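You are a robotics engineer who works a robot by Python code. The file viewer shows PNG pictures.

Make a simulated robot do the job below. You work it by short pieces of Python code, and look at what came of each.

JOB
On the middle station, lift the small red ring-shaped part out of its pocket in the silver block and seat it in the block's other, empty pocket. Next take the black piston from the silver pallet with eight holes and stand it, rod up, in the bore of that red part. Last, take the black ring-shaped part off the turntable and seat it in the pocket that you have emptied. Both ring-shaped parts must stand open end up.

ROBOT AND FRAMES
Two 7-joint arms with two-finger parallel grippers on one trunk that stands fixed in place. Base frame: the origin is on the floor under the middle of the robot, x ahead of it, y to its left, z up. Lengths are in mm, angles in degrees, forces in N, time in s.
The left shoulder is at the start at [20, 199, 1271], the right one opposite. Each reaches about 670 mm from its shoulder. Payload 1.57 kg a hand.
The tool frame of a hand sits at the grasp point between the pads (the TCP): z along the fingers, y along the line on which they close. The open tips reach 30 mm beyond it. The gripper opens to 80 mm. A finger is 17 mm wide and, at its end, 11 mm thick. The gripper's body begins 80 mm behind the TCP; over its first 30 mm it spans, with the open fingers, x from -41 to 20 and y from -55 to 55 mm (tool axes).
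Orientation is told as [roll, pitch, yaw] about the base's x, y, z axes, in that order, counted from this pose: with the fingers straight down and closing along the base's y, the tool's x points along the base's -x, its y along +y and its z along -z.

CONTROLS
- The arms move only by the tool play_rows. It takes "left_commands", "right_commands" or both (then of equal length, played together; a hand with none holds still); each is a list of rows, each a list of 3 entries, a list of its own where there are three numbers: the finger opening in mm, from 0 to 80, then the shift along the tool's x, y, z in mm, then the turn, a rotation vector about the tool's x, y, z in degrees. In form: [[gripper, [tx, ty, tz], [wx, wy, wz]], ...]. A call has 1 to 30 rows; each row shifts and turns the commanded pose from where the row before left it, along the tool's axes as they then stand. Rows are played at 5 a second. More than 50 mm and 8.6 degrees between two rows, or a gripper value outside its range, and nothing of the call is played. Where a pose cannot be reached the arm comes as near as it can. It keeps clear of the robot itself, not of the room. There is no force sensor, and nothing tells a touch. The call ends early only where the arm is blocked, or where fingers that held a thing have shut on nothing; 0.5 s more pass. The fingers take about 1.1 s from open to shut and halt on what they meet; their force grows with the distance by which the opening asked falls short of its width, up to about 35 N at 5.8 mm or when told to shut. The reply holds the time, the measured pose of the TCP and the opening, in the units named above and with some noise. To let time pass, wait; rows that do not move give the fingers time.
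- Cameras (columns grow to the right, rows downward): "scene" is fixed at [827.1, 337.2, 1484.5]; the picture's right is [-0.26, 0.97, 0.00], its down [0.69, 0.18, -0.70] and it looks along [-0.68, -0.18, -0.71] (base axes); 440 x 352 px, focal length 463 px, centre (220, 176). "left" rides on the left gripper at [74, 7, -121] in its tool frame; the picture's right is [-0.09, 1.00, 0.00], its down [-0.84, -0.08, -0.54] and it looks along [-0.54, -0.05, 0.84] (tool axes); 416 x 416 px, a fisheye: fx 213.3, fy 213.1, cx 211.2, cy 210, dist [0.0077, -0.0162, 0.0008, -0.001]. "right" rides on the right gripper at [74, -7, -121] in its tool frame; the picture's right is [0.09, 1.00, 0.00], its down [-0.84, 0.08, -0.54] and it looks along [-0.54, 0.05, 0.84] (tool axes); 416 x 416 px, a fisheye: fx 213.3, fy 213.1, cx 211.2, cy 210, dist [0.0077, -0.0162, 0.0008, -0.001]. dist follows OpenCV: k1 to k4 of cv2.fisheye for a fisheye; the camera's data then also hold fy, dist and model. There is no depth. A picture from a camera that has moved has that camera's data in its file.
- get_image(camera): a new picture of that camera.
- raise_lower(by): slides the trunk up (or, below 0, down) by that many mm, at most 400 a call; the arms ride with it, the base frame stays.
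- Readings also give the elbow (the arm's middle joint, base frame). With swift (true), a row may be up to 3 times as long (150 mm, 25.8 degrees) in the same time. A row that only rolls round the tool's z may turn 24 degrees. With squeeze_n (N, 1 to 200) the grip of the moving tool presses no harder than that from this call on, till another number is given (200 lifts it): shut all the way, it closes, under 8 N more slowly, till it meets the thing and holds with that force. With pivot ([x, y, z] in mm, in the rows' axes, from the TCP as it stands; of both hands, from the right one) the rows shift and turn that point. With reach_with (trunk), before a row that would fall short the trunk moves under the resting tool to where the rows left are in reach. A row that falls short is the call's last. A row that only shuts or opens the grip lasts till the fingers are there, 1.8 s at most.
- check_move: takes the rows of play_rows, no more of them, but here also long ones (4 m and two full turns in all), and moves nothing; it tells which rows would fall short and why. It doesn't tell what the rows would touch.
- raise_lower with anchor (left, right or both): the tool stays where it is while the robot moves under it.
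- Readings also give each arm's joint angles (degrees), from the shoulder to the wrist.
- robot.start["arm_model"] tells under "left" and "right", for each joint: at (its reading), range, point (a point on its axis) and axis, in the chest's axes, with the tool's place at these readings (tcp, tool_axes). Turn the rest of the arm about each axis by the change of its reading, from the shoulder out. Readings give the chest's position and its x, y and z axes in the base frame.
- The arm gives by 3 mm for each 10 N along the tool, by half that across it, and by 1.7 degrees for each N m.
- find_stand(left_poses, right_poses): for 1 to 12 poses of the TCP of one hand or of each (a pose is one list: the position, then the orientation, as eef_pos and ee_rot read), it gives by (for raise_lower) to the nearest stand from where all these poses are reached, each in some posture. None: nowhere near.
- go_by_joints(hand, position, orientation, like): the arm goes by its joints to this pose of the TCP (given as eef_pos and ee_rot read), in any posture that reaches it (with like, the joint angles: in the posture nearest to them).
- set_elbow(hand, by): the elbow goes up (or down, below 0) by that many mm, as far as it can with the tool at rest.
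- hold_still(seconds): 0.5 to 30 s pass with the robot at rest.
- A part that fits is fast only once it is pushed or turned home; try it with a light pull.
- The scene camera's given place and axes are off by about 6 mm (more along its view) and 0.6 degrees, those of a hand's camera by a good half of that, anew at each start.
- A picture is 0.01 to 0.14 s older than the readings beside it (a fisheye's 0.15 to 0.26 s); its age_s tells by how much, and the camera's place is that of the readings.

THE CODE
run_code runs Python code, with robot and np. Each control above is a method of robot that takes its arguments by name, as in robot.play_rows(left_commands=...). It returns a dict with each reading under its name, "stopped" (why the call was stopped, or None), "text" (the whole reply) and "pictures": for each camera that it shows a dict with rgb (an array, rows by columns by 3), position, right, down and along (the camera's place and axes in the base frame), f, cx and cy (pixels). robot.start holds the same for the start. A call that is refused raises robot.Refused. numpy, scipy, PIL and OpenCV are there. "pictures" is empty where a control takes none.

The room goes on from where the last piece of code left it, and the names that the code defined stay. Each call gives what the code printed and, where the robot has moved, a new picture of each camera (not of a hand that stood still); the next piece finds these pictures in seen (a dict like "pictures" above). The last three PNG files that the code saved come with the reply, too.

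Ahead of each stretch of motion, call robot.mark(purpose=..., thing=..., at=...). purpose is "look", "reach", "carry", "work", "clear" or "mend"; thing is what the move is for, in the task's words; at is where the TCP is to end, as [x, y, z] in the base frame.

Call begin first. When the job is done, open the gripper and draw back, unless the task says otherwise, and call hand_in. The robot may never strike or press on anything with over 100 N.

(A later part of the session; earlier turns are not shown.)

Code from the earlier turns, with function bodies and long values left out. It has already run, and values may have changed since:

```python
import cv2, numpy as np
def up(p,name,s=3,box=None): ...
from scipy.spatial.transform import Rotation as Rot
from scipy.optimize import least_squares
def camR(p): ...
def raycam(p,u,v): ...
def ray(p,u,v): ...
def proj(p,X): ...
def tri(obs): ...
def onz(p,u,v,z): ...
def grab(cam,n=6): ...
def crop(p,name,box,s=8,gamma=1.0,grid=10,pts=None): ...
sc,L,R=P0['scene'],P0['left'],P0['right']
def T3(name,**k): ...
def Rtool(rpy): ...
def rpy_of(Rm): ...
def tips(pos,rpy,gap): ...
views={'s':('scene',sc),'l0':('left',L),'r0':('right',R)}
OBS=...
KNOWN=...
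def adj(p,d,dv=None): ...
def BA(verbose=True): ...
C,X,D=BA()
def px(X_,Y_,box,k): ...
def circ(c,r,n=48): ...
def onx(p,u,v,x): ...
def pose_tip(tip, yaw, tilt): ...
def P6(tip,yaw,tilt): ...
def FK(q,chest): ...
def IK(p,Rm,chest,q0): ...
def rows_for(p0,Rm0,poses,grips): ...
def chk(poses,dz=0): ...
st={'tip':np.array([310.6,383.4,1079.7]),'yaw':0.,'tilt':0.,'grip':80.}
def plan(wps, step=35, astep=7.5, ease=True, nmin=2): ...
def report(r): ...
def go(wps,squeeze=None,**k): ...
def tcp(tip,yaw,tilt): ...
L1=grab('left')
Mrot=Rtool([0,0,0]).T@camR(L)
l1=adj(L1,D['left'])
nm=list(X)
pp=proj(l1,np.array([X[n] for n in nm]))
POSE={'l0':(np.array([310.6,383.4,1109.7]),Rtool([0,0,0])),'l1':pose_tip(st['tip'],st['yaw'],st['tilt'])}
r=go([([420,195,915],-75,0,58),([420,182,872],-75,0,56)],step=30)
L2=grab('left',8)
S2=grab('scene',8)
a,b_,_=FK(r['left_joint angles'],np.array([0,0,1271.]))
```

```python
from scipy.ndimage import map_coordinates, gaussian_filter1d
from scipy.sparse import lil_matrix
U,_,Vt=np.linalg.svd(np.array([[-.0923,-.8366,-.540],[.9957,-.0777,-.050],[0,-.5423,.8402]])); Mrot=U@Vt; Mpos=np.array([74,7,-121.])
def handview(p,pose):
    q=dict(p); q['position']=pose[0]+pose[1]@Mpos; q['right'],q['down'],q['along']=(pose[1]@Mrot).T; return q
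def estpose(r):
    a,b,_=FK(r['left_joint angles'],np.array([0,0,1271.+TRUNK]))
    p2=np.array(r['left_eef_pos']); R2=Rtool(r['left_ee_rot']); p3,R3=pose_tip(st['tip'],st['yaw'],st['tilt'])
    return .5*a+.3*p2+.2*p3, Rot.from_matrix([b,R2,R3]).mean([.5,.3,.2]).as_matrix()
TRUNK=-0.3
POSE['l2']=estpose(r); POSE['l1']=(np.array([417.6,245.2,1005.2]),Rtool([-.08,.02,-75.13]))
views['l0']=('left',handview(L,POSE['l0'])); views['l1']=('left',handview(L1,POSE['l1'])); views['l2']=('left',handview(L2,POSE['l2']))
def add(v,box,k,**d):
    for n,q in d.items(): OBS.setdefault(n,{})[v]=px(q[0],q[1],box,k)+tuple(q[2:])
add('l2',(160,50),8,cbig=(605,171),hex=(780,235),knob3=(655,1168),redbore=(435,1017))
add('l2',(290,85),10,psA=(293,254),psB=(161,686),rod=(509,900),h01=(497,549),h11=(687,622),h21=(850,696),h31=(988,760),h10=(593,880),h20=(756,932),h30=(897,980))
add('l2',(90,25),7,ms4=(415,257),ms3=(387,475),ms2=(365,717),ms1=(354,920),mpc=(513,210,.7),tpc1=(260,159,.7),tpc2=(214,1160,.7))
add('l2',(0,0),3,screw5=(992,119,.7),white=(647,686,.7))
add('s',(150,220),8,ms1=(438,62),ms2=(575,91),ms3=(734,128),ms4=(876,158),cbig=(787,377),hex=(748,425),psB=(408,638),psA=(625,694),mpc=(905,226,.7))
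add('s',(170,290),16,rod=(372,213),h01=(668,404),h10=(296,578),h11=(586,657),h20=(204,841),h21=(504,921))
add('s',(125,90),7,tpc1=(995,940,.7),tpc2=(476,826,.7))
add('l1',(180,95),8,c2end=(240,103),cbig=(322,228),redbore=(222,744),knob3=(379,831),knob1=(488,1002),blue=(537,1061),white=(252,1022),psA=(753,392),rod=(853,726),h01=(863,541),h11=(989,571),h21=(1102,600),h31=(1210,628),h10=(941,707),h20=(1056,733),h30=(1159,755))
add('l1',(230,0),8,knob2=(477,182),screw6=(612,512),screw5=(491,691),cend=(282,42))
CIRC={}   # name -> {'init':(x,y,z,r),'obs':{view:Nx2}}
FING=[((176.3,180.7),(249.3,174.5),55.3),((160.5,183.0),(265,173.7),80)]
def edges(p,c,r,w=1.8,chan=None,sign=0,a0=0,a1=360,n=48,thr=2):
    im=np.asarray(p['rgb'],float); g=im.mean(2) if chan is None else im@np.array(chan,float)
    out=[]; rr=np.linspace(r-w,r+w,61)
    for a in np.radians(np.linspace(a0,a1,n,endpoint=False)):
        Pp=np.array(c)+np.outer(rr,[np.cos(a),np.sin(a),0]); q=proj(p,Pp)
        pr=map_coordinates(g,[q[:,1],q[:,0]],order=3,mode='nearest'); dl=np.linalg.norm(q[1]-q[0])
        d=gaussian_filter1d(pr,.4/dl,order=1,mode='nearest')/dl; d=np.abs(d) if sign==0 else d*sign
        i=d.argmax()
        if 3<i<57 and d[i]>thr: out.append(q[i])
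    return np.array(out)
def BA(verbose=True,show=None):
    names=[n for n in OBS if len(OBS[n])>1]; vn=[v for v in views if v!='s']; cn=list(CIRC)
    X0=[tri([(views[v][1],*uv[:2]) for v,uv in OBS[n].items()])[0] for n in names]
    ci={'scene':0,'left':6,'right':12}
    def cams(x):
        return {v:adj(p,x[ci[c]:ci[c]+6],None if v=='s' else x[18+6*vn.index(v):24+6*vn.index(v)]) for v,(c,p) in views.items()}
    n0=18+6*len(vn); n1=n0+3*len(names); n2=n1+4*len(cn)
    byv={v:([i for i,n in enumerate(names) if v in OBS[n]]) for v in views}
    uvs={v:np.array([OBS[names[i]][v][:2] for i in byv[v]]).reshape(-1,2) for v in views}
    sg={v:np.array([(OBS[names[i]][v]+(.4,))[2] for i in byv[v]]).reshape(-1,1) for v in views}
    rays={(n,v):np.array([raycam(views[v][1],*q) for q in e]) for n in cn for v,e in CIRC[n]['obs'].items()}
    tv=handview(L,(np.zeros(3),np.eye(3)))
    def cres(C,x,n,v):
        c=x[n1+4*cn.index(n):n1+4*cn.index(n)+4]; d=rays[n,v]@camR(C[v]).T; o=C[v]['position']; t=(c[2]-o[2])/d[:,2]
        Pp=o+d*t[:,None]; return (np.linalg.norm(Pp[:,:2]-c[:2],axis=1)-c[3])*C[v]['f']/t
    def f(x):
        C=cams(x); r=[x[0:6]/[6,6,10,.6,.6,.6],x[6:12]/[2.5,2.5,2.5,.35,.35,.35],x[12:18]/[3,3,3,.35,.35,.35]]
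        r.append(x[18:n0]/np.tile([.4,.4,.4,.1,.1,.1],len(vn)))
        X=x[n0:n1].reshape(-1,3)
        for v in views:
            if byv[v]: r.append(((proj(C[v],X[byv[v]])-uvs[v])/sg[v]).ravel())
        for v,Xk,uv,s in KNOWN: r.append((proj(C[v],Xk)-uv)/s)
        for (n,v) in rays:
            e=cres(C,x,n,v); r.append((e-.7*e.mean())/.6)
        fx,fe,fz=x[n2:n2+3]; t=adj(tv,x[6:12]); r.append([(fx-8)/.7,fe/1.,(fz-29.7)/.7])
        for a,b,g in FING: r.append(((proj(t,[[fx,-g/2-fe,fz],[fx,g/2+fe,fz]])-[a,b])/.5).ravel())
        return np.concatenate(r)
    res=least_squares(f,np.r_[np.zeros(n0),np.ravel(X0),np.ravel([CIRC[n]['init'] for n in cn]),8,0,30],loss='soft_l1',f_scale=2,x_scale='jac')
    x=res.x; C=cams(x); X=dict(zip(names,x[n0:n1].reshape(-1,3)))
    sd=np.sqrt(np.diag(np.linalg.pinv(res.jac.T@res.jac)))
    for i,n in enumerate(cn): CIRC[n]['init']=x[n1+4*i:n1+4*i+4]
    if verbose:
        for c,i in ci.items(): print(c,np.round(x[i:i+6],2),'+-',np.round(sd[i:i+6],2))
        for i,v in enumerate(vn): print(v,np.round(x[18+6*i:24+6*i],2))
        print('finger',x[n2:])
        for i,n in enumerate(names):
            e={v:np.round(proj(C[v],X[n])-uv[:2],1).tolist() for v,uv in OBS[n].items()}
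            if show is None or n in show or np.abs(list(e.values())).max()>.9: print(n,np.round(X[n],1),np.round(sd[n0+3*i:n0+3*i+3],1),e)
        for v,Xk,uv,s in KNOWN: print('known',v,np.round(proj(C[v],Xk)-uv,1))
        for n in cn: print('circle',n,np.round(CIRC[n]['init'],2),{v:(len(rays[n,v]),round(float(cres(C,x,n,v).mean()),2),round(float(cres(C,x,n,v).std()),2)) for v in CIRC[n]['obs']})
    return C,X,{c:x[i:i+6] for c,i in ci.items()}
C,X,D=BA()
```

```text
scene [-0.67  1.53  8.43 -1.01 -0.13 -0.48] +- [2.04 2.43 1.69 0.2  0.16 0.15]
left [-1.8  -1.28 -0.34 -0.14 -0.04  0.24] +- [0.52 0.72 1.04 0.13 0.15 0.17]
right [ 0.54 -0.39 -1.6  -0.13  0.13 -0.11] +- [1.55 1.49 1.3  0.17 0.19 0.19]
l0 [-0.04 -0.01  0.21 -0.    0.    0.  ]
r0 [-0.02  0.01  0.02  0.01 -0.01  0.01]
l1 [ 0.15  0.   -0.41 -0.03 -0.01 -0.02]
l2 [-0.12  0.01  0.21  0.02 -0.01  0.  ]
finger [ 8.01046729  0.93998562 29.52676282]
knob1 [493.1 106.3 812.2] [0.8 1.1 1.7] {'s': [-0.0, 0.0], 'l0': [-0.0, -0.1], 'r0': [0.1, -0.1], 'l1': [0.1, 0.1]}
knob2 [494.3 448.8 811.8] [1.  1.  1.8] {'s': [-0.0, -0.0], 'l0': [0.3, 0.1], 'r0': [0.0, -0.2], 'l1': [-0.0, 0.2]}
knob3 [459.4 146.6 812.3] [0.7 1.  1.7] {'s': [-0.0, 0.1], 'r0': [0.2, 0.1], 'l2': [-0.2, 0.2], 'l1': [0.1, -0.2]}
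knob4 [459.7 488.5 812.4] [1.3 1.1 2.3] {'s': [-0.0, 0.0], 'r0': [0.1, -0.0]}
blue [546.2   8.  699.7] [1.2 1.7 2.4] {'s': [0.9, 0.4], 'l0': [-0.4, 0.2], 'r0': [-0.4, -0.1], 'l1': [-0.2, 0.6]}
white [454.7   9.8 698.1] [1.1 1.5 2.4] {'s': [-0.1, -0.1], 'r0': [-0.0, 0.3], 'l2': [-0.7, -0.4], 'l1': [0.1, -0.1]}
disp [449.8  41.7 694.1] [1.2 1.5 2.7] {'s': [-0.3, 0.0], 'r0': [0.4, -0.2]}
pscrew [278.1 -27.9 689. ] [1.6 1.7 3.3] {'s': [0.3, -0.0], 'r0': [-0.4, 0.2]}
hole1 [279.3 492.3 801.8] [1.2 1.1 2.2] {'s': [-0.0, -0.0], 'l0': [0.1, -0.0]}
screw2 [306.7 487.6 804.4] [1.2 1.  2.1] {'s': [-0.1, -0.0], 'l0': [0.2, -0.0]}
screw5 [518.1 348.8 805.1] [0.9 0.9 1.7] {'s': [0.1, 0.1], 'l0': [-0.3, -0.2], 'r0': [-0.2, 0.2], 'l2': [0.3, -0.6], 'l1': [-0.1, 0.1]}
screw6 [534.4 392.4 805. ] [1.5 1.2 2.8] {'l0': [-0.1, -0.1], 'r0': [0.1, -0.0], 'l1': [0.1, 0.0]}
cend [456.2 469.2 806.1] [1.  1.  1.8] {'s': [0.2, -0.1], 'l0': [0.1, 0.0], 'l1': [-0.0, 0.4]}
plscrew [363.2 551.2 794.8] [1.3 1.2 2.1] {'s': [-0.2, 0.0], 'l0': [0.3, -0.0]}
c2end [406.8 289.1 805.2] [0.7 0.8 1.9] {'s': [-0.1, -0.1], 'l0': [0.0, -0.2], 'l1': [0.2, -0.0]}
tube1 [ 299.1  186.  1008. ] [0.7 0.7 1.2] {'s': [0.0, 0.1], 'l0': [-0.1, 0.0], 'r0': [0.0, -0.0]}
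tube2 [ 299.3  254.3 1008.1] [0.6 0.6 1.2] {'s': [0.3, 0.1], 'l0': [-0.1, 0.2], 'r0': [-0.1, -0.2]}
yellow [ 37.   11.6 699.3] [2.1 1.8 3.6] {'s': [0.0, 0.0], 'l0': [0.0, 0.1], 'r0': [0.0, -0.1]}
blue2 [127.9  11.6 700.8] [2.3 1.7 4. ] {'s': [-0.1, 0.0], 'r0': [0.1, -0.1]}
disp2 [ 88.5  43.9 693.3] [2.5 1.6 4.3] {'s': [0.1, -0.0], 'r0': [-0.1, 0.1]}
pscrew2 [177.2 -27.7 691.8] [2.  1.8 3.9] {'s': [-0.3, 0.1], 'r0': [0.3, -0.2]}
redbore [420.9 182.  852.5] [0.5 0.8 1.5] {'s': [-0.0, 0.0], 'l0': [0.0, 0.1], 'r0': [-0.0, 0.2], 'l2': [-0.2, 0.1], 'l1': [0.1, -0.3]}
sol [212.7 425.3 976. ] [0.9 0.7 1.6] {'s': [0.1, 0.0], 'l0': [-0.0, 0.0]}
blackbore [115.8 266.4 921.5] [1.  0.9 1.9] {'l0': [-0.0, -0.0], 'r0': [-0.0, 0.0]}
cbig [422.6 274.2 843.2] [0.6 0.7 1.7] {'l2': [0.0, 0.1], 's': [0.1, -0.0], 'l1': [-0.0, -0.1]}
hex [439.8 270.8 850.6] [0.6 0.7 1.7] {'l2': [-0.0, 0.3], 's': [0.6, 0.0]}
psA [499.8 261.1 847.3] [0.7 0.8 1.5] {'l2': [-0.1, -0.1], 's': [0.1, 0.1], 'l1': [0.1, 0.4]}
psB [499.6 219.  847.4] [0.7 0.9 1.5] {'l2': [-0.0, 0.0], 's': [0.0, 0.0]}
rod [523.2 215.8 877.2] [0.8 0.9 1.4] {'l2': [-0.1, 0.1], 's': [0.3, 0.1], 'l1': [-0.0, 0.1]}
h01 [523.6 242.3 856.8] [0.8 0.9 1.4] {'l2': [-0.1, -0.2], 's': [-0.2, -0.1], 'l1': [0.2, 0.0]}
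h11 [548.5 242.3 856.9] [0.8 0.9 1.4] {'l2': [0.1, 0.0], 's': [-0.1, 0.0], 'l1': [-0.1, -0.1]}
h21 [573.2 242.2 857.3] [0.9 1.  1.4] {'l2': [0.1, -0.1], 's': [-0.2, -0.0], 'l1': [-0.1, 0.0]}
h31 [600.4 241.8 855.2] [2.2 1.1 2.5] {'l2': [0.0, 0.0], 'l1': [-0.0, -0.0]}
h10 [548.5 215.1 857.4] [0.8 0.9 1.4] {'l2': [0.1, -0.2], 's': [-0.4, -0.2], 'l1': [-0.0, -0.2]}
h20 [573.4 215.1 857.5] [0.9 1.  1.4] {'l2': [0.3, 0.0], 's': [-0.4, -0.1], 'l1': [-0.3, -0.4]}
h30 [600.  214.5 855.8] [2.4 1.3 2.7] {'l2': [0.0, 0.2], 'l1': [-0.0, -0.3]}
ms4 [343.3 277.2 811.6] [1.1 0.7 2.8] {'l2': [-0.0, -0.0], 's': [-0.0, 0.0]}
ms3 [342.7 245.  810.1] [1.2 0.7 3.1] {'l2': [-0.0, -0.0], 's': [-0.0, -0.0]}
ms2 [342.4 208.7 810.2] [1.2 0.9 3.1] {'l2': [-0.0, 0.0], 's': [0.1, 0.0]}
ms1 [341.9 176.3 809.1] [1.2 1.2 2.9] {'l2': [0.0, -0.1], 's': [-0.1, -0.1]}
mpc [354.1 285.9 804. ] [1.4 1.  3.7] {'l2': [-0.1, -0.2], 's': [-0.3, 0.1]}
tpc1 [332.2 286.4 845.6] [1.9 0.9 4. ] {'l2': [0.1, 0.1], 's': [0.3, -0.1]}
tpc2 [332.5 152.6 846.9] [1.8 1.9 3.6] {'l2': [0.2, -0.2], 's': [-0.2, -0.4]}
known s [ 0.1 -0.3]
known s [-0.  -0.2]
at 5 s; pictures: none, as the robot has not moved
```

```python
def withimg(c,p): q=dict(c); q['rgb']=p['rgb']; return q
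s2=withimg(C['s'],S2)
CIRC['bore']={'init':(420.9,182,852.5,10.3),'obs':{v:edges(C[v],(420.9,182,852.5),10.3,w=2.5,chan=(1,0,0),sign=1) for v in ['s','l1','l2']}}
c=(421,230.5,838)
CIRC['pocket2']={'init':(*c,21),'obs':{'l2':np.r_[edges(C['l2'],c,21,w=2.5,sign=1,a0=15,a1=235,n=40),edges(C['l2'],c,21,w=2.5,sign=-1,a0=262,a1=295,n=8),edges(C['l2'],c,21,w=2.5,sign=1,a0=325,a1=350,n=5)],
   'l1':edges(C['l1'],c,21,w=2.5,sign=1,a0=90,a1=260,n=20),
   's':np.r_[edges(s2,c,21,w=2.5,sign=1,a0=-70,a1=0,n=10),edges(s2,c,21,w=2.5,sign=1,a0=20,a1=170,n=24)]}}
c=(420.9,182,855.5)
CIRC['redtop']={'init':(*c,19.7),'obs':{'l2':np.r_[edges(C['l2'],c,19.7,w=2.5,chan=(0,1,0),sign=1,a0=190,a1=255,n=12),edges(C['l2'],c,19.7,w=2.5,chan=(0,1,0),sign=1,a0=300,a1=360,n=12),edges(C['l2'],c,19.7,w=2.5,chan=(1,0,0),sign=-1,a0=50,a1=140,n=16)],
   's':np.r_[edges(C['s'],c,19.7,w=2.5,chan=(0,1,0),sign=1,a0=115,a1=285,n=24),edges(C['s'],c,19.7,w=2.5,chan=(1,0,0),sign=-1,a0=-40,a1=70,n=16)]}}
C,X,D=BA(show=['redbore','rod'])
def cc(n): return circ(CIRC[n]['init'][:3],CIRC[n]['init'][3])
pts=np.concatenate([cc(n) for n in CIRC])
crop(C['l2'],'a.png',(180,85,270,205),11,0.9,pts=np.concatenate([CIRC[n]['obs']['l2'] for n in CIRC]))
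crop(C['l2'],'b.png',(180,85,270,205),11,0.9,pts=proj(C['l2'],pts))
crop(s2,'c.png',(170,230,250,285),16,0.8,pts=proj(s2,pts))
```

```text
scene [-0.82  1.87  8.15 -0.98 -0.12 -0.5 ] +- [2.03 2.4  1.66 0.2  0.16 0.15]
left [-1.82 -1.27 -0.39 -0.12 -0.04  0.24] +- [0.51 0.71 1.03 0.13 0.15 0.16]
right [ 0.44 -0.38 -1.62 -0.12  0.14 -0.11] +- [1.54 1.48 1.3  0.17 0.19 0.19]
l0 [-0.03 -0.01  0.23 -0.    0.    0.  ]
r0 [-0.02  0.01  0.02  0.01 -0.01  0.01]
l1 [ 0.17 -0.05 -0.48 -0.04 -0.01 -0.  ]
l2 [-0.16  0.07  0.24  0.03 -0.01 -0.01]
finger [ 8.03654839  0.95021578 29.5364311 ]
redbore [420.8 182.  852.3] [0.5 0.8 1.5] {'s': [0.0, 0.1], 'l0': [0.1, 0.1], 'r0': [-0.0, 0.2], 'l2': [-0.2, 0.2], 'l1': [0.0, -0.3]}
rod [523.3 215.9 877.2] [0.7 0.9 1.3] {'l2': [-0.1, 0.1], 's': [0.3, 0.1], 'l1': [0.0, 0.1]}
known s [ 0.1 -0.3]
known s [ 0.1 -0.2]
circle bore [420.86 181.93 852.72  10.33] {'s': (48, -0.04, 0.09), 'l1': (48, -0.1, 0.11), 'l2': (48, 0.09, 0.14)}
circle pocket2 [420.93 229.96 838.65  21.73] {'l2': (53, -0.05, 0.24), 'l1': (20, 0.24, 0.22), 's': (33, -0.05, 0.3)}
circle redtop [420.87 182.15 854.95  19.94] {'l2': (40, 0.18, 0.41), 's': (40, -0.14, 0.18)}
at 5 s; pictures: a.png, b.png, c.png
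```

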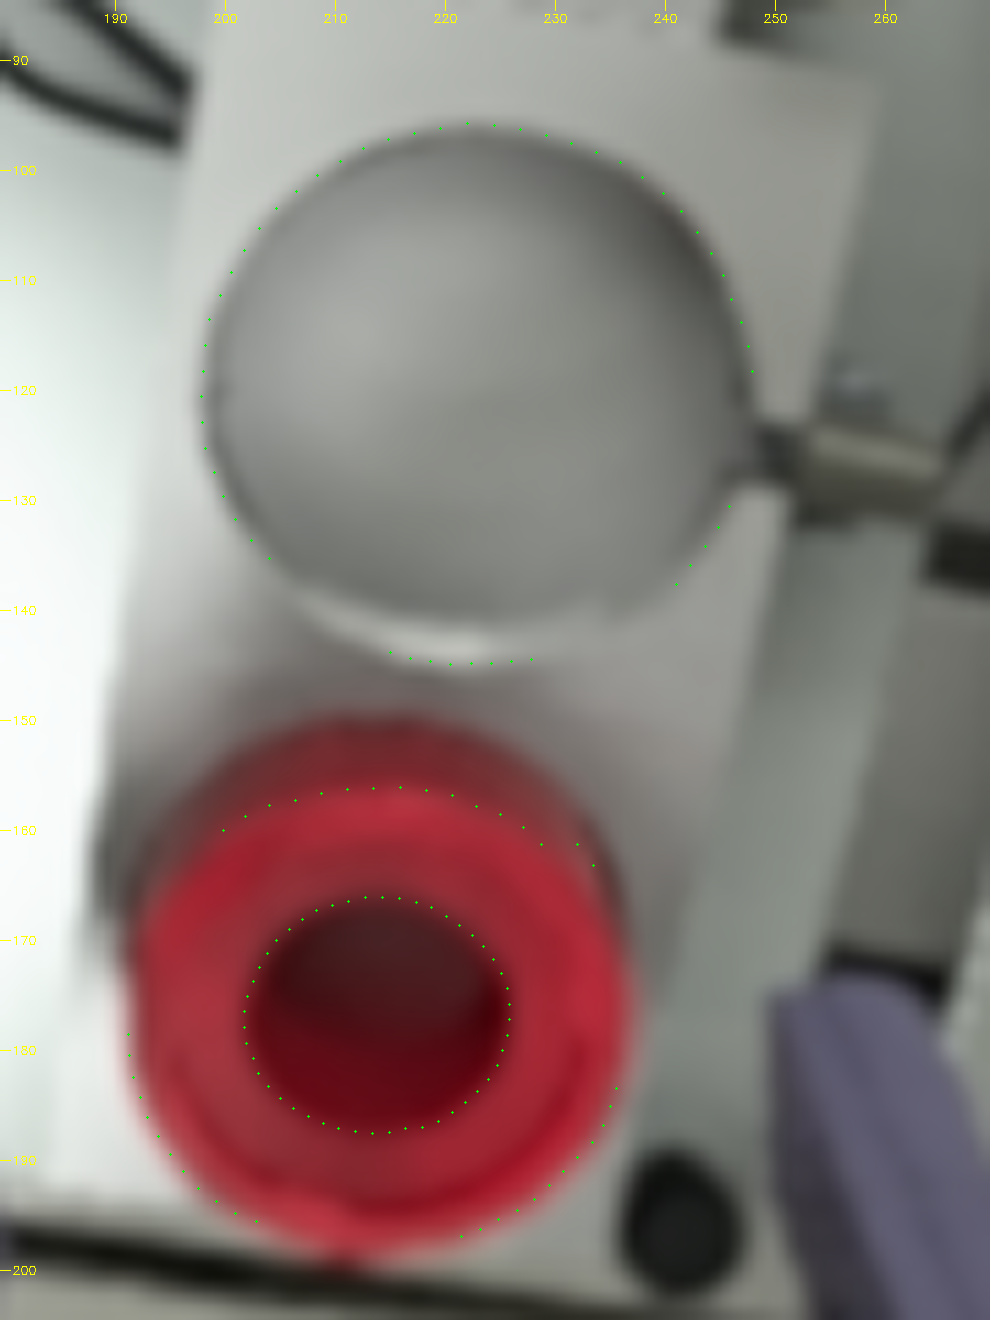

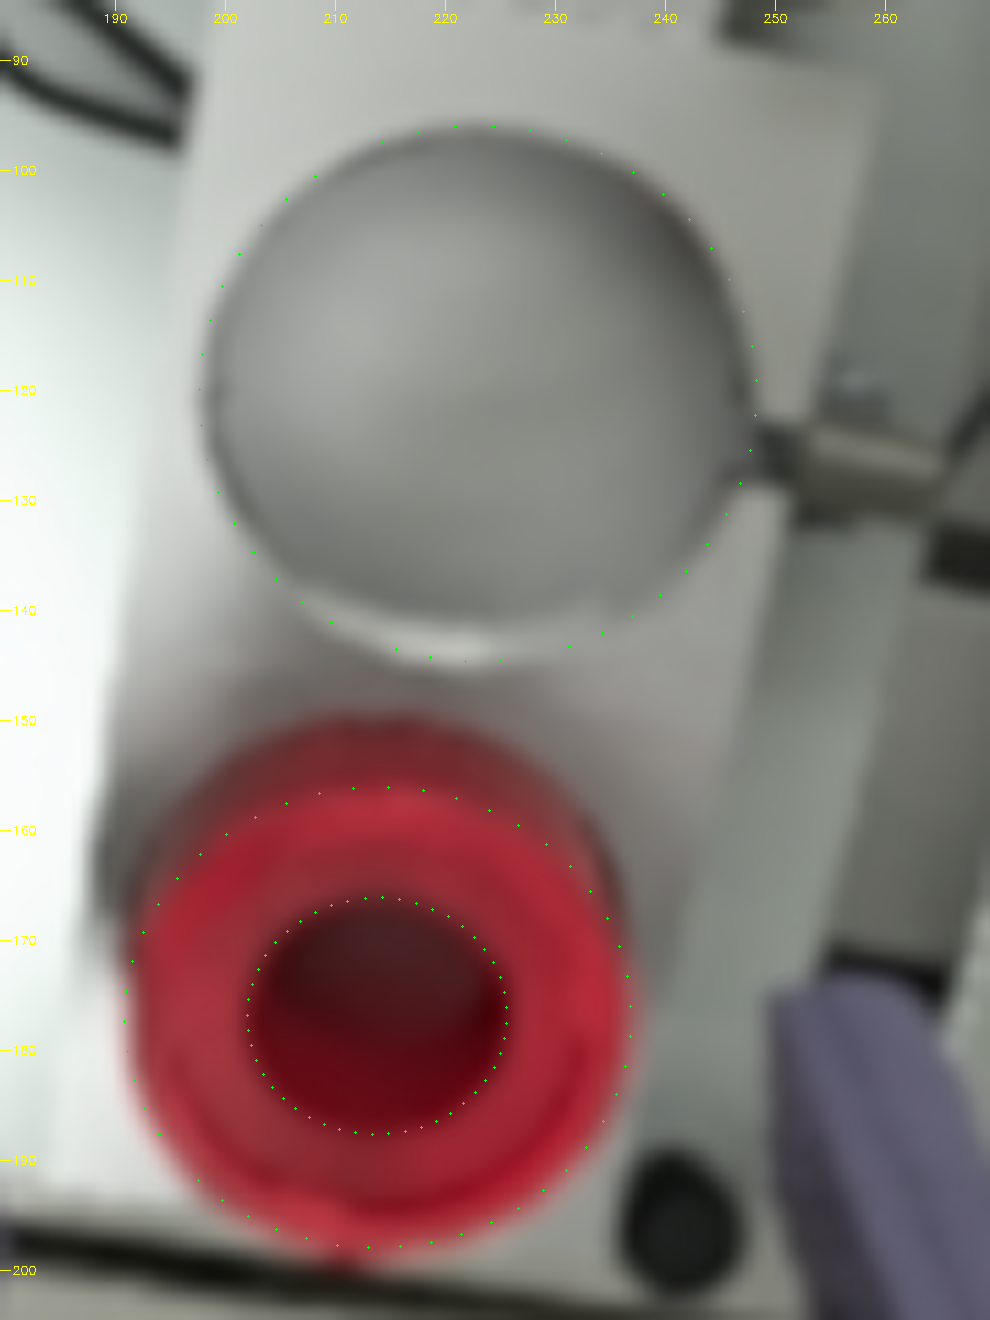

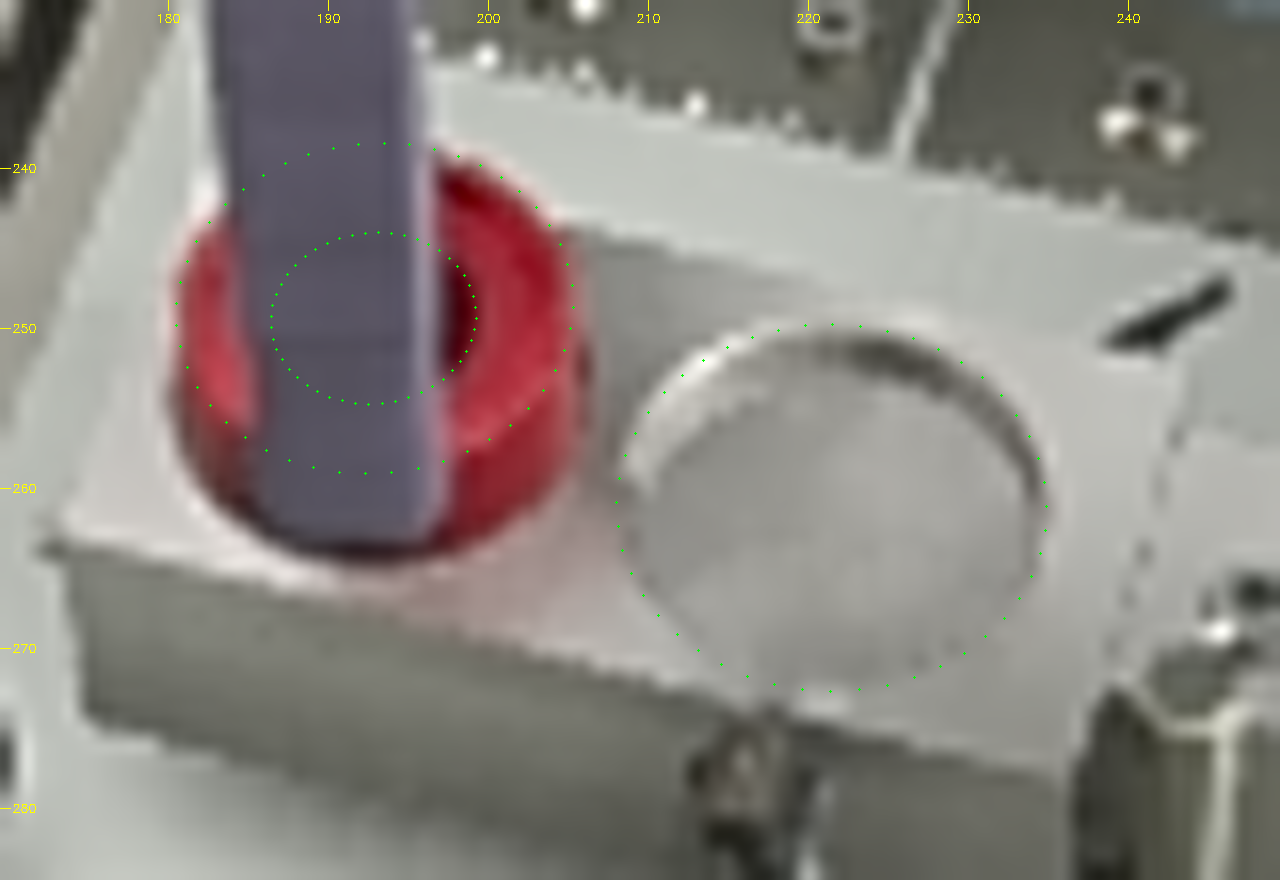

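```python
def grip(g,squeeze=None):
    kw={} if squeeze is None else {'squeeze_n':squeeze}
    r=robot.play_rows(left_commands=[[float(g),[0,0,0],[0,0,0]]],**kw); st['grip']=float(g); report(r); return r
def fkrep(r):
    a,b,_=FK(r['left_joint angles'],np.array([0,0,1271.+TRUNK])); print('   FK tip',np.round(a+30*b[:,2],2),np.round(rpy_of(b),2))
r=go([([420.7,181.8,842.2],-75,0,54)],step=15); fkrep(r)
L3=grab('left',6); POSE['l3']=estpose(r)
r=grip(0,20); fkrep(r)
L4=grab('left',6); S4=grab('scene',6); POSE['l4']=estpose(r)
pts=np.concatenate([cc(n) for n in CIRC])
l3=adj(handview(L3,POSE['l3']),D['left']); l4=adj(handview(L4,POSE['l4']),D['left'])
crop(l3,'a.png',(160,85,280,230),8,0.9,pts=proj(l3,pts))
crop(l4,'b.png',(160,85,280,230),8,0.9,pts=proj(l4,pts))
crop(S4,'c.png',(170,230,250,285),14,0.8,pts=proj(C['s'],pts))
```

```text
t 6.4 stopped None | cmd tip [420.7 181.8 842.2] -75.0 0.0 | read-cmd [ 0.6 -0.6  0.3] [0.1, 0.1, -75.2] gap 54.8
   joints [57.0, 18.7, -69.0, 46.7, 60.7, -75.3, -49.1] elbow [221.4, 254.4, 1152.7] chest [0.5, 0.9, 1270.2] right [366.3, 35.6, 1165.1]
   FK tip [421.34 181.79 842.58] [  0.16   0.18 -75.15]
t 7.9 stopped None | cmd tip [420.7 181.8 842.2] -75.0 0.0 | read-cmd [ 0.7 -0.6  0.2] [0.1, 0.1, -75.2] gap 39.2
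   joints [56.9, 18.8, -69.0, 46.8, 60.7, -75.3, -49.1] elbow [221.4, 254.4, 1152.7] chest [0.5, 0.9, 1270.2] right [366.4, 35.5, 1165.2]
   FK tip [420.7  182.26 842.03] [  0.1    0.21 -75.15]
at 8 s; pictures: scene, left, a.png, b.png, c.png
```

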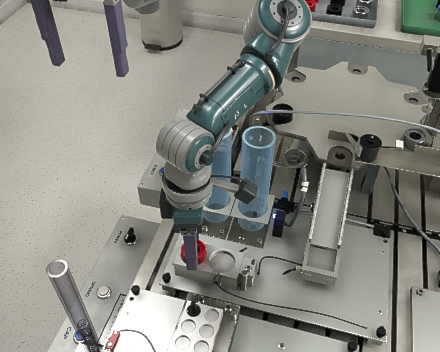

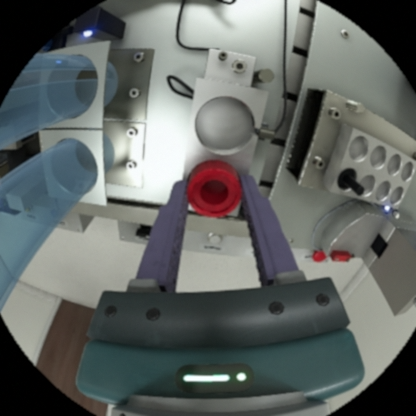

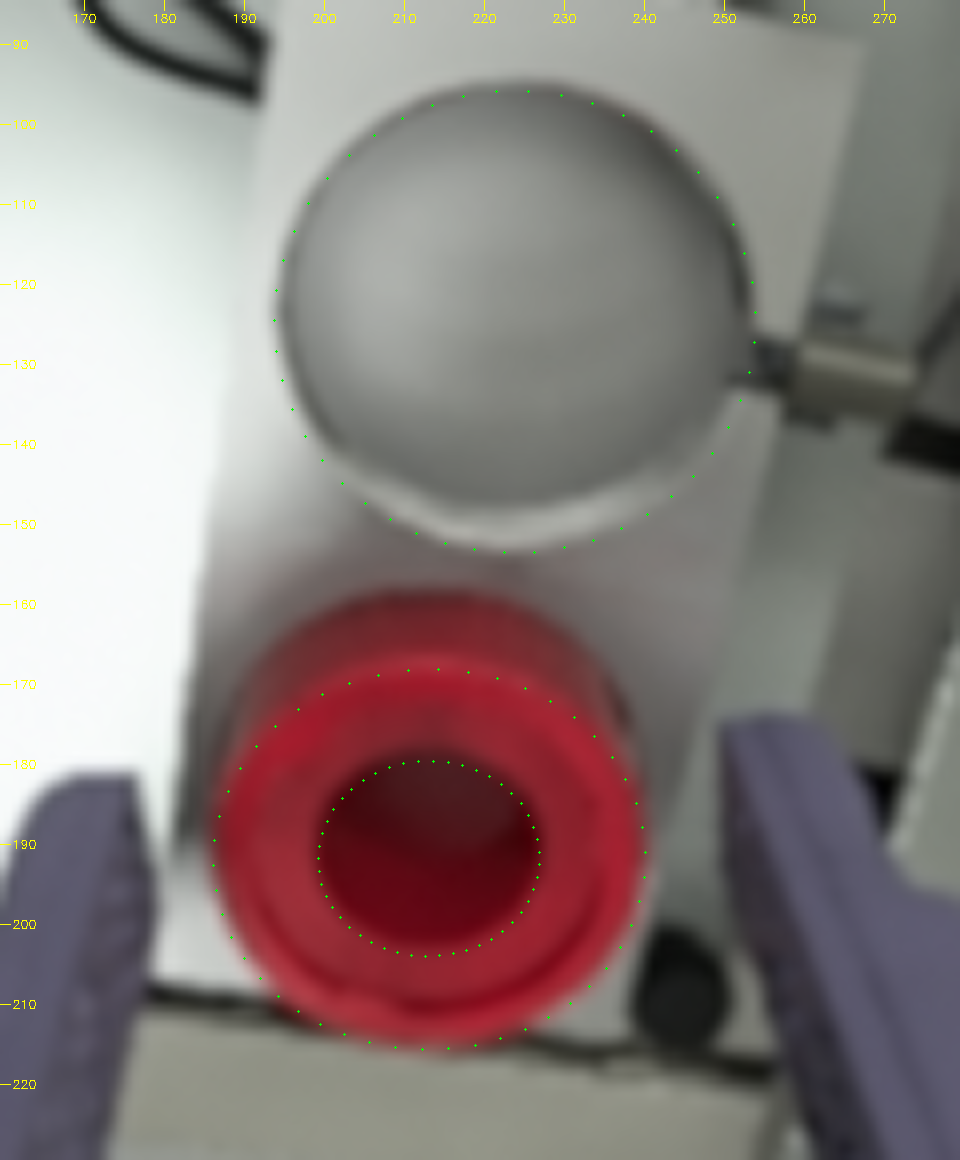

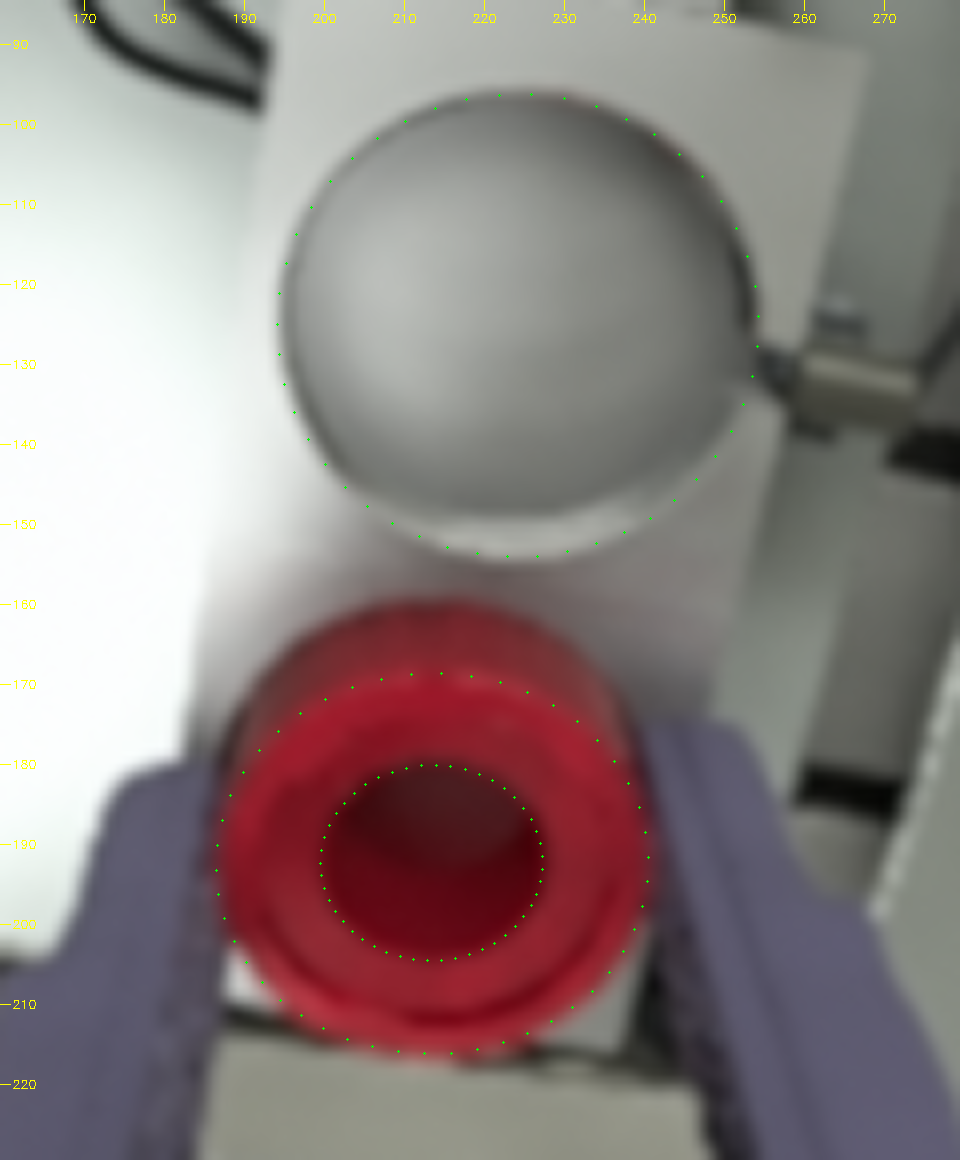

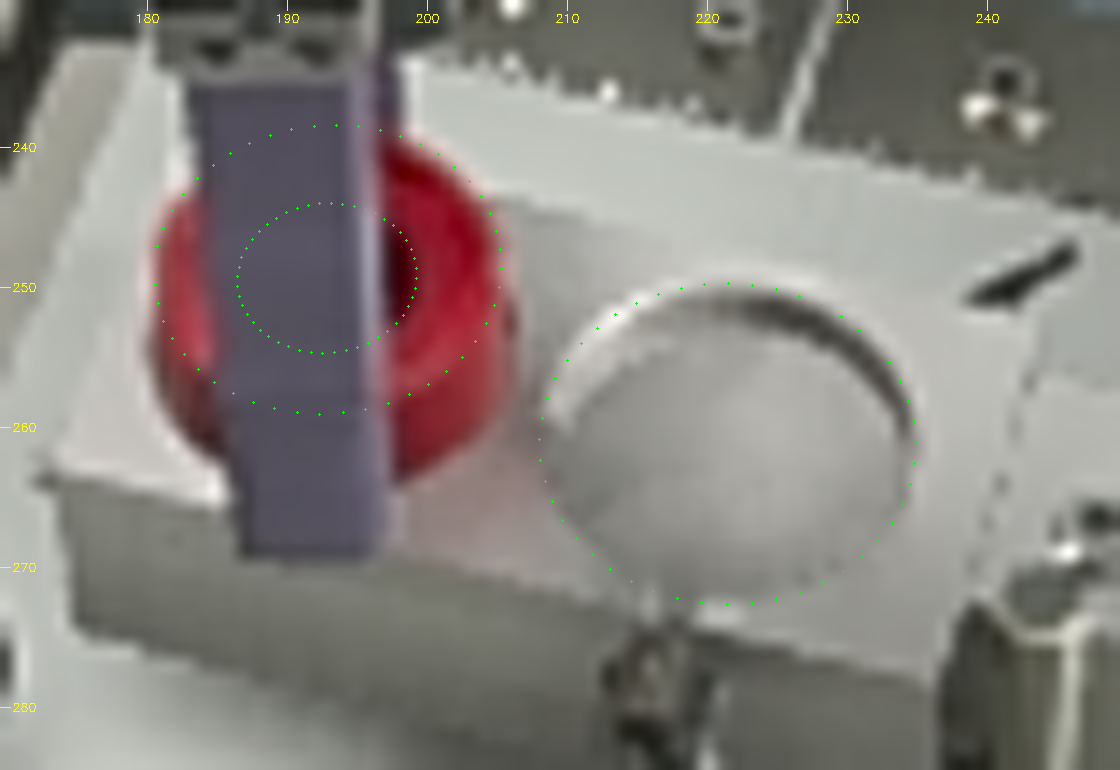

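```python
def go(wps,squeeze=None,settle=1,**k):
    rows,Q=plan(wps,**k); rows=rows+[[rows[-1][0],[0,0,0],[0,0,0]]]*settle
    c=robot.check_move(left_commands=rows)['text']
    if 'every row is in reach' not in c: print('NOT PLAYED:',c); return None
    kw={} if squeeze is None else {'squeeze_n':squeeze}
    r=robot.play_rows(left_commands=rows,**kw)
    q=Q[-1]; st.update(tip=q[:3].copy(),yaw=q[3],tilt=q[4],grip=q[5]); print(len(rows),'rows'); report(r); fkrep(r)
    if r['stopped']: print(r['text'])
    return r
robot.mark(purpose='carry',thing='small red ring-shaped part',at=tcp([420.8,229.8,842],-75,0))
r=go([([420.7,181.8,855],-75,0,0),([420.7,205,864],-75,0,0),([420.8,229.8,858],-75,0,0),([420.8,229.8,853],-75,0,0)],step=11,settle=2)
L5=grab('left',6); S5=grab('scene',6); POSE['l5']=estpose(r)
l5=adj(handview(L5,POSE['l5']),D['left'])
sh=np.array([0.07,48,10.8])
pts=np.concatenate([cc('pocket2'),cc('pocket2')-[0,48,0],cc('bore')+sh,cc('redtop')+sh])
crop(l5,'a.png',(150,120,280,270),8,0.9,pts=proj(l5,pts))
crop(S5,'c.png',(170,230,250,285),14,0.8,pts=proj(C['s'],pts))
```

```text
11 rows
t 10.2 stopped None | cmd tip [420.8 229.8 853. ] -75.0 0.0 | read-cmd [-0.2 -1.7  1.6] [0.2, 0.1, -75.2] gap 39.2
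   joints [56.7, 26.4, -66.7, 50.8, 62.4, -76.8, -53.6] elbow [213.9, 286.0, 1155.8] chest [0.5, 0.9, 1270.2] right [366.4, 35.5, 1165.1]
   FK tip [420.02 228.36 853.69] [  0.11   0.14 -75.13]
at 10 s; pictures: scene, left, a.png, c.png
```

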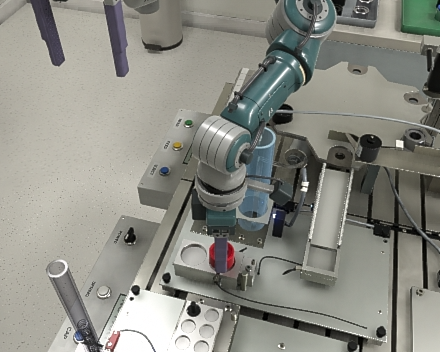

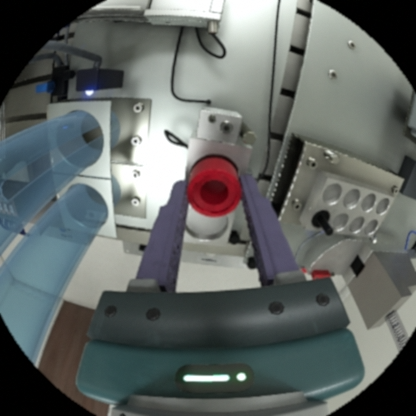

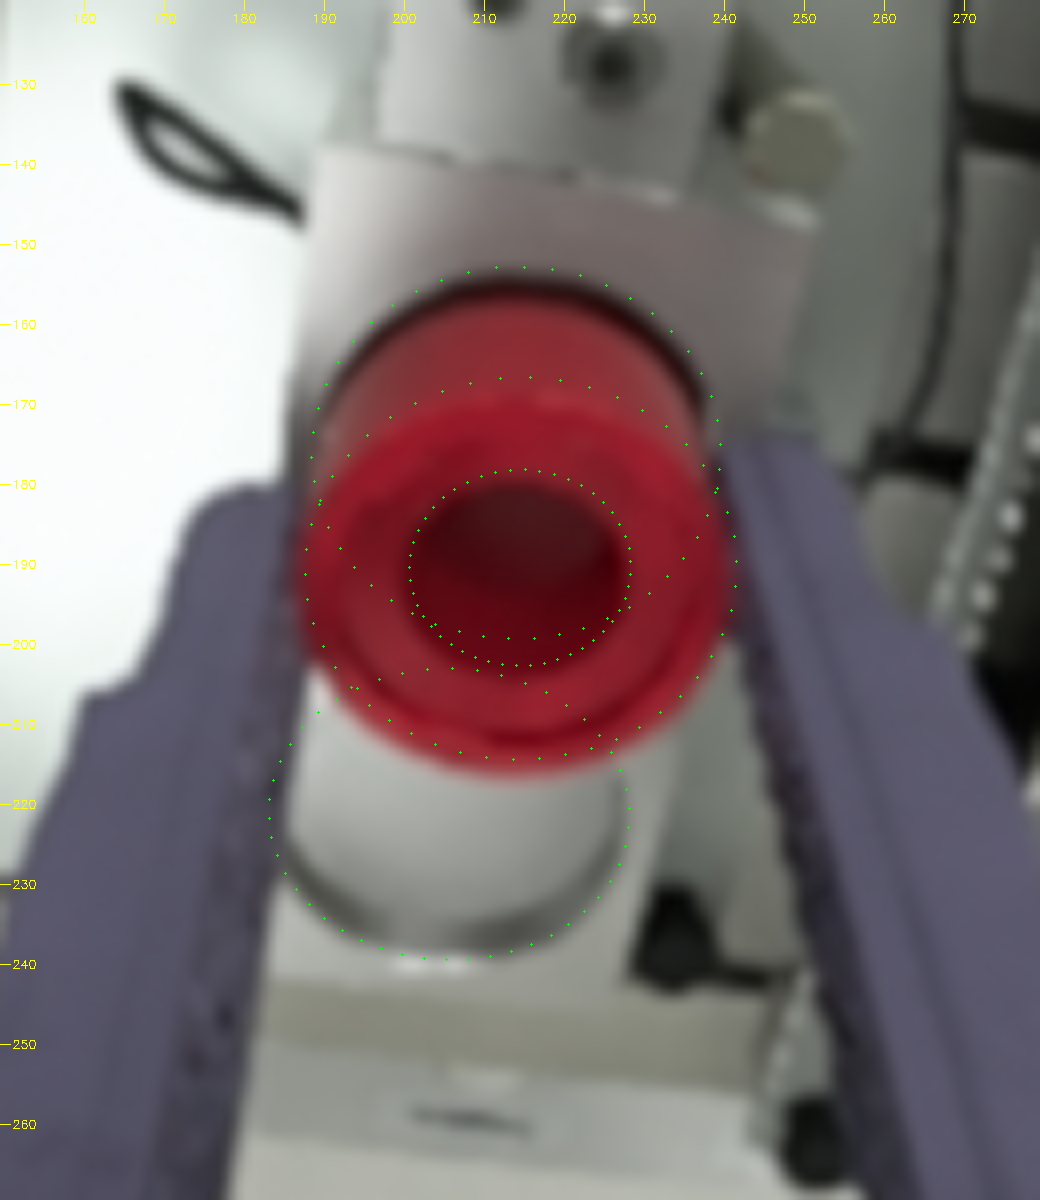

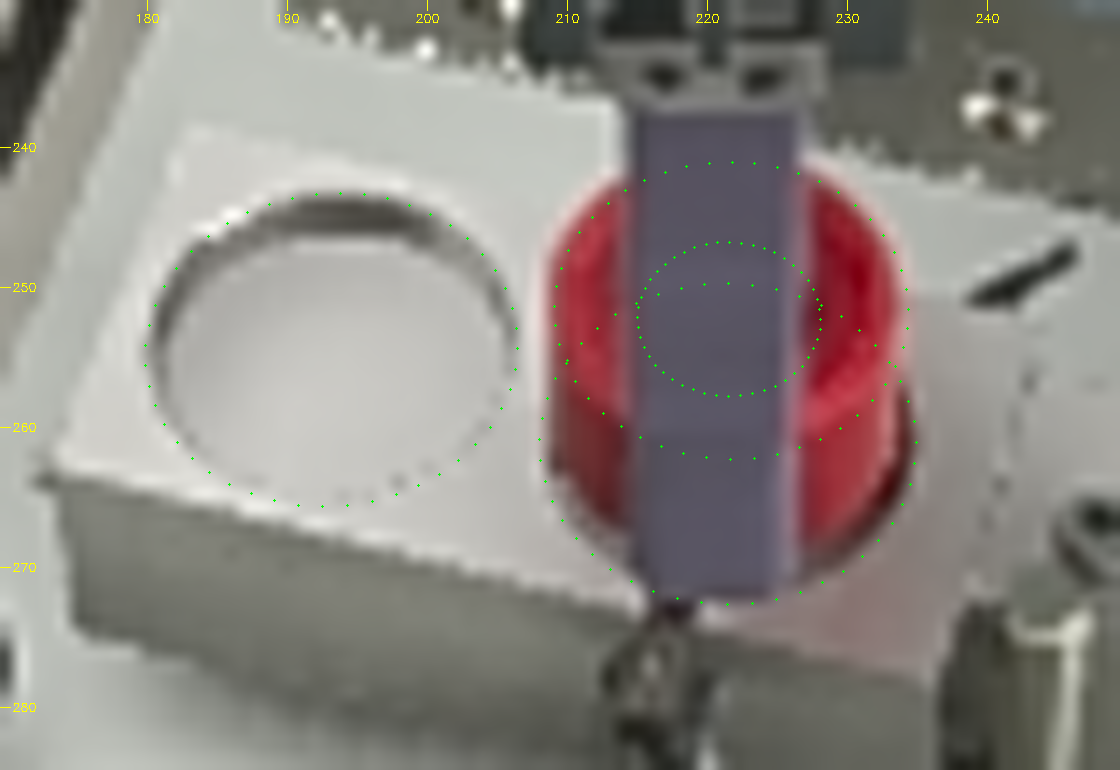

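```python
r=go([([421.2,230.6,850.5],-75,0,0),([421.1,230.5,841.7],-75,0,0)],step=5,settle=1)
L6=grab('left',6); S6=grab('scene',6); POSE['l6']=estpose(r)
l6=adj(handview(L6,POSE['l6']),D['left'])
sh=np.array([0.07,48,0])
pts=np.concatenate([cc('pocket2'),cc('pocket2')-[0,48,0],cc('bore')+sh,cc('redtop')+sh])
crop(l6,'a.png',(150,120,280,270),8,0.9,pts=proj(l6,pts))
crop(S6,'c.png',(170,230,250,285),14,0.8,pts=proj(C['s'],pts))
def ell(p,c,r_,**k):
    e=edges(p,c,r_,**k); return cv2.fitEllipse(e.astype(np.float32))
for im in (L4,L5,L6): print(ell(withimg(l4,im),CIRC['bore']['init'][:3],10.3,w=2.5,chan=(1,0,0),sign=1))
```

```text
6 rows
t 11.5 stopped None | cmd tip [421.1 230.5 841.7] -75.0 0.0 | read-cmd [ 0.1 -1.1  1.3] [0.2, 0.0, -75.2] gap 39.2
   joints [56.2, 24.6, -66.7, 46.5, 62.2, -74.7, -55.8] elbow [213.5, 279.6, 1153.4] chest [0.5, 0.9, 1270.2] right [366.3, 35.5, 1165.1]
   FK tip [420.74 229.93 842.75] [  0.11   0.17 -75.19]
((213.80648803710938, 191.9818878173828), (24.889263153076172, 28.166826248168945), 88.1761474609375)
((213.77694702148438, 191.9861602783203), (24.857406616210938, 28.125900268554688), 88.27391052246094)
((213.81739807128906, 191.9745330810547), (24.884841918945312, 28.167827606201172), 88.98579406738281)
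at 12 s; pictures: scene, left, a.png, c.png
```

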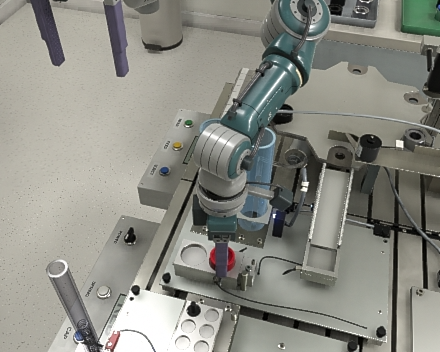

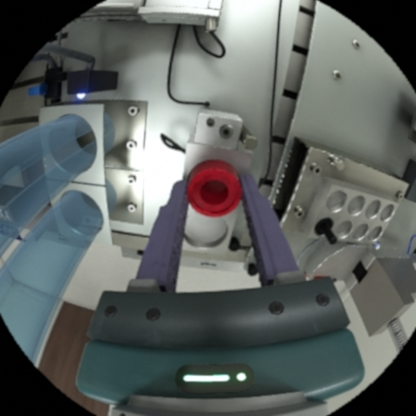

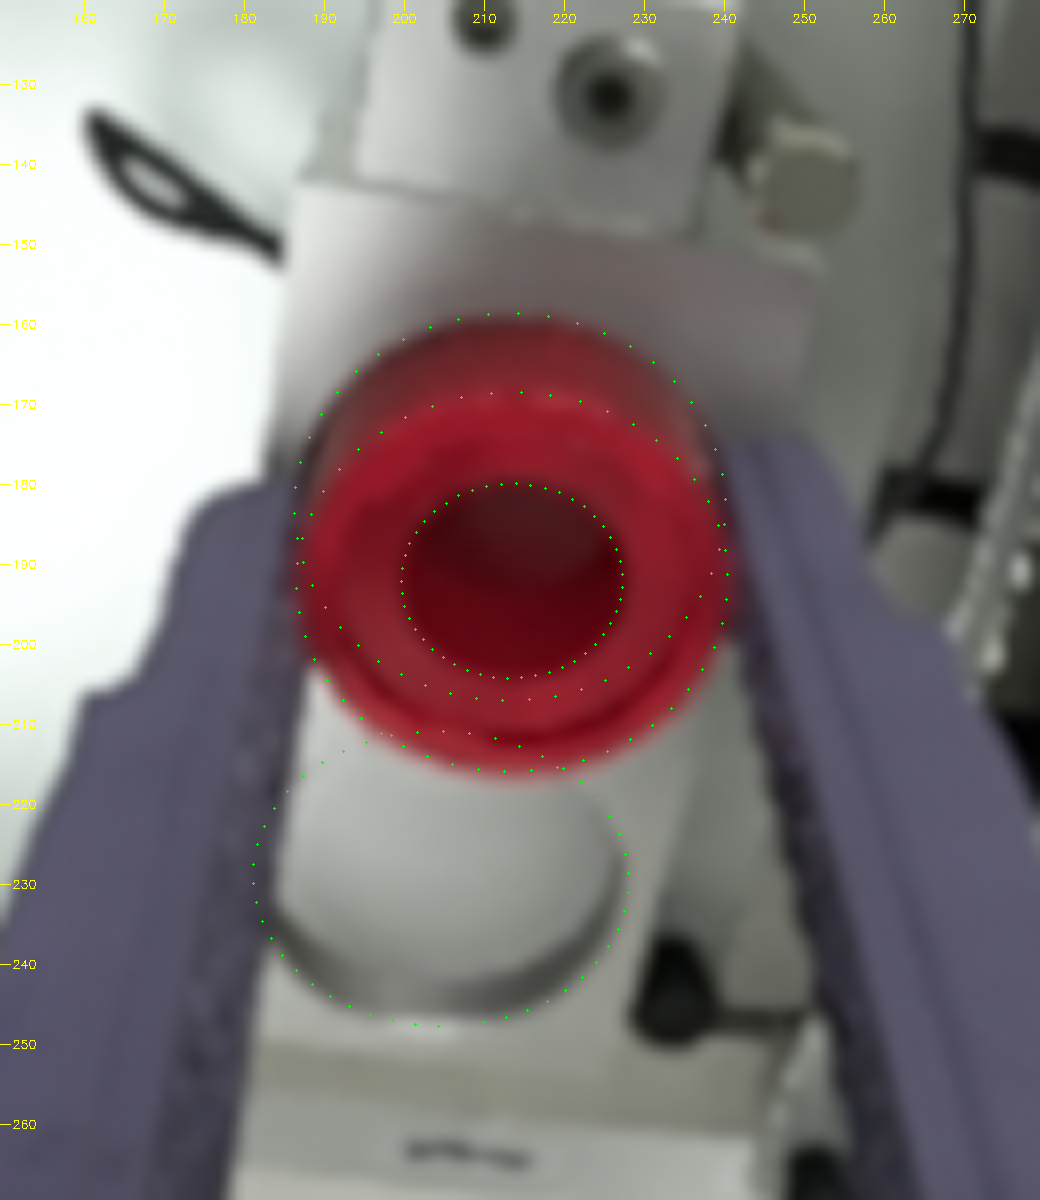

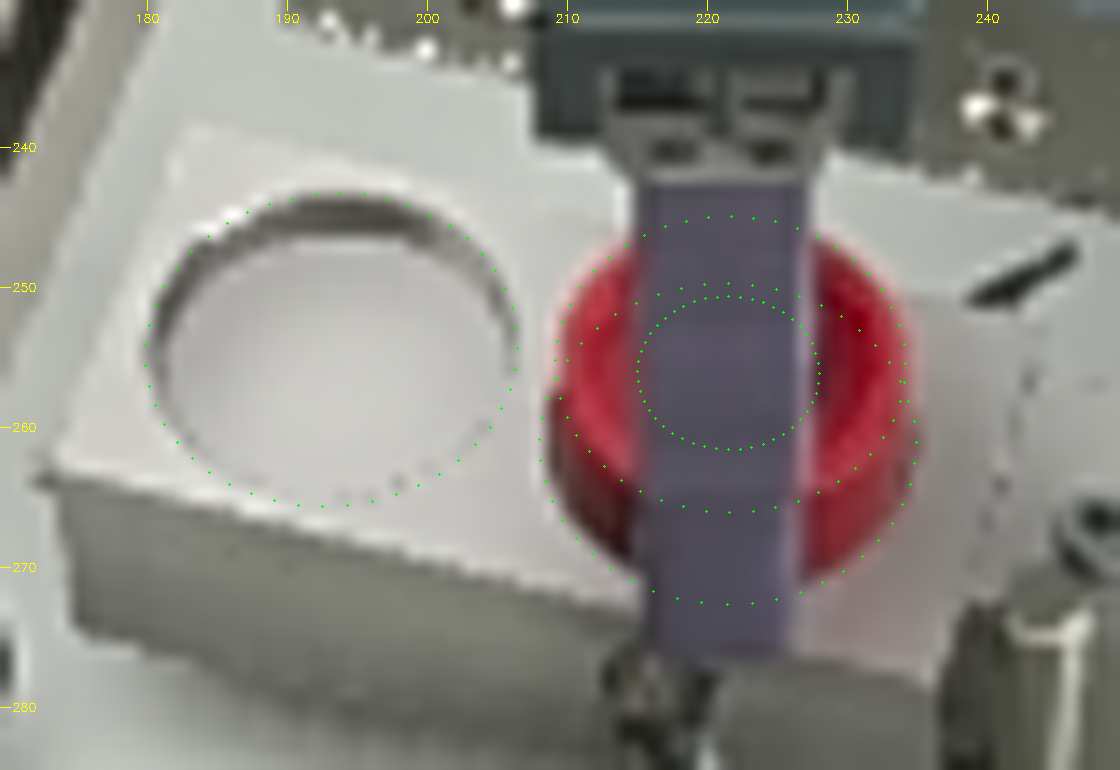

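```python
robot.mark(purpose='clear',thing='small red ring-shaped part',at=tcp([421,230.5,885],-75,0))
r=grip(54); fkrep(r)
L7=grab('left',8); S7=grab('scene',6); POSE['l7']=estpose(r)
l7=adj(handview(L7,POSE['l7']),D['left'])
nm=list(X); pp=proj(l7,np.array([X[n] for n in nm]))
crop(l7,'a.png',(110,90,280,270),7,0.9,pts=np.r_[proj(l7,pts),pp])
crop(l7,'b.png',(280,140,400,260),10,0.8,pts=pp)
pp=proj(l4,np.array([X[n] for n in nm]))
crop(l4,'c.png',(296,90,416,210),10,0.8,pts=pp)
def ony(p,u,v,y):
    o,d=ray(p,u,v); return o+d*(y-o[1])/d[1]
print('bore floor',ony(C['l2'],213,177.7,171.7),ony(l4,212,191,171.7))
print('pocket floor',ony(C['l2'],220,141.2,208.6),ony(l4,220,149,208.6))
```

```text
t 12.5 stopped None | cmd tip [421.1 230.5 841.7] -75.0 0.0 | read-cmd [ 0.1 -1.1  1.3] [0.2, 0.1, -75.2] gap 53.9
   joints [56.2, 24.6, -66.7, 46.5, 62.2, -74.7, -55.8] elbow [213.5, 279.6, 1153.4] chest [0.5, 0.9, 1270.2] right [366.4, 35.5, 1165.1]
   FK tip [420.74 229.93 842.75] [  0.11   0.17 -75.19]
bore floor [422.14788457 171.7        830.9692695 ] [421.59194986 171.7        830.48746219]
pocket floor [422.55163615 208.6        827.78412863] [421.98816911 208.6        826.66272628]
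at 13 s; pictures: scene, left, a.png, b.png, c.png
```

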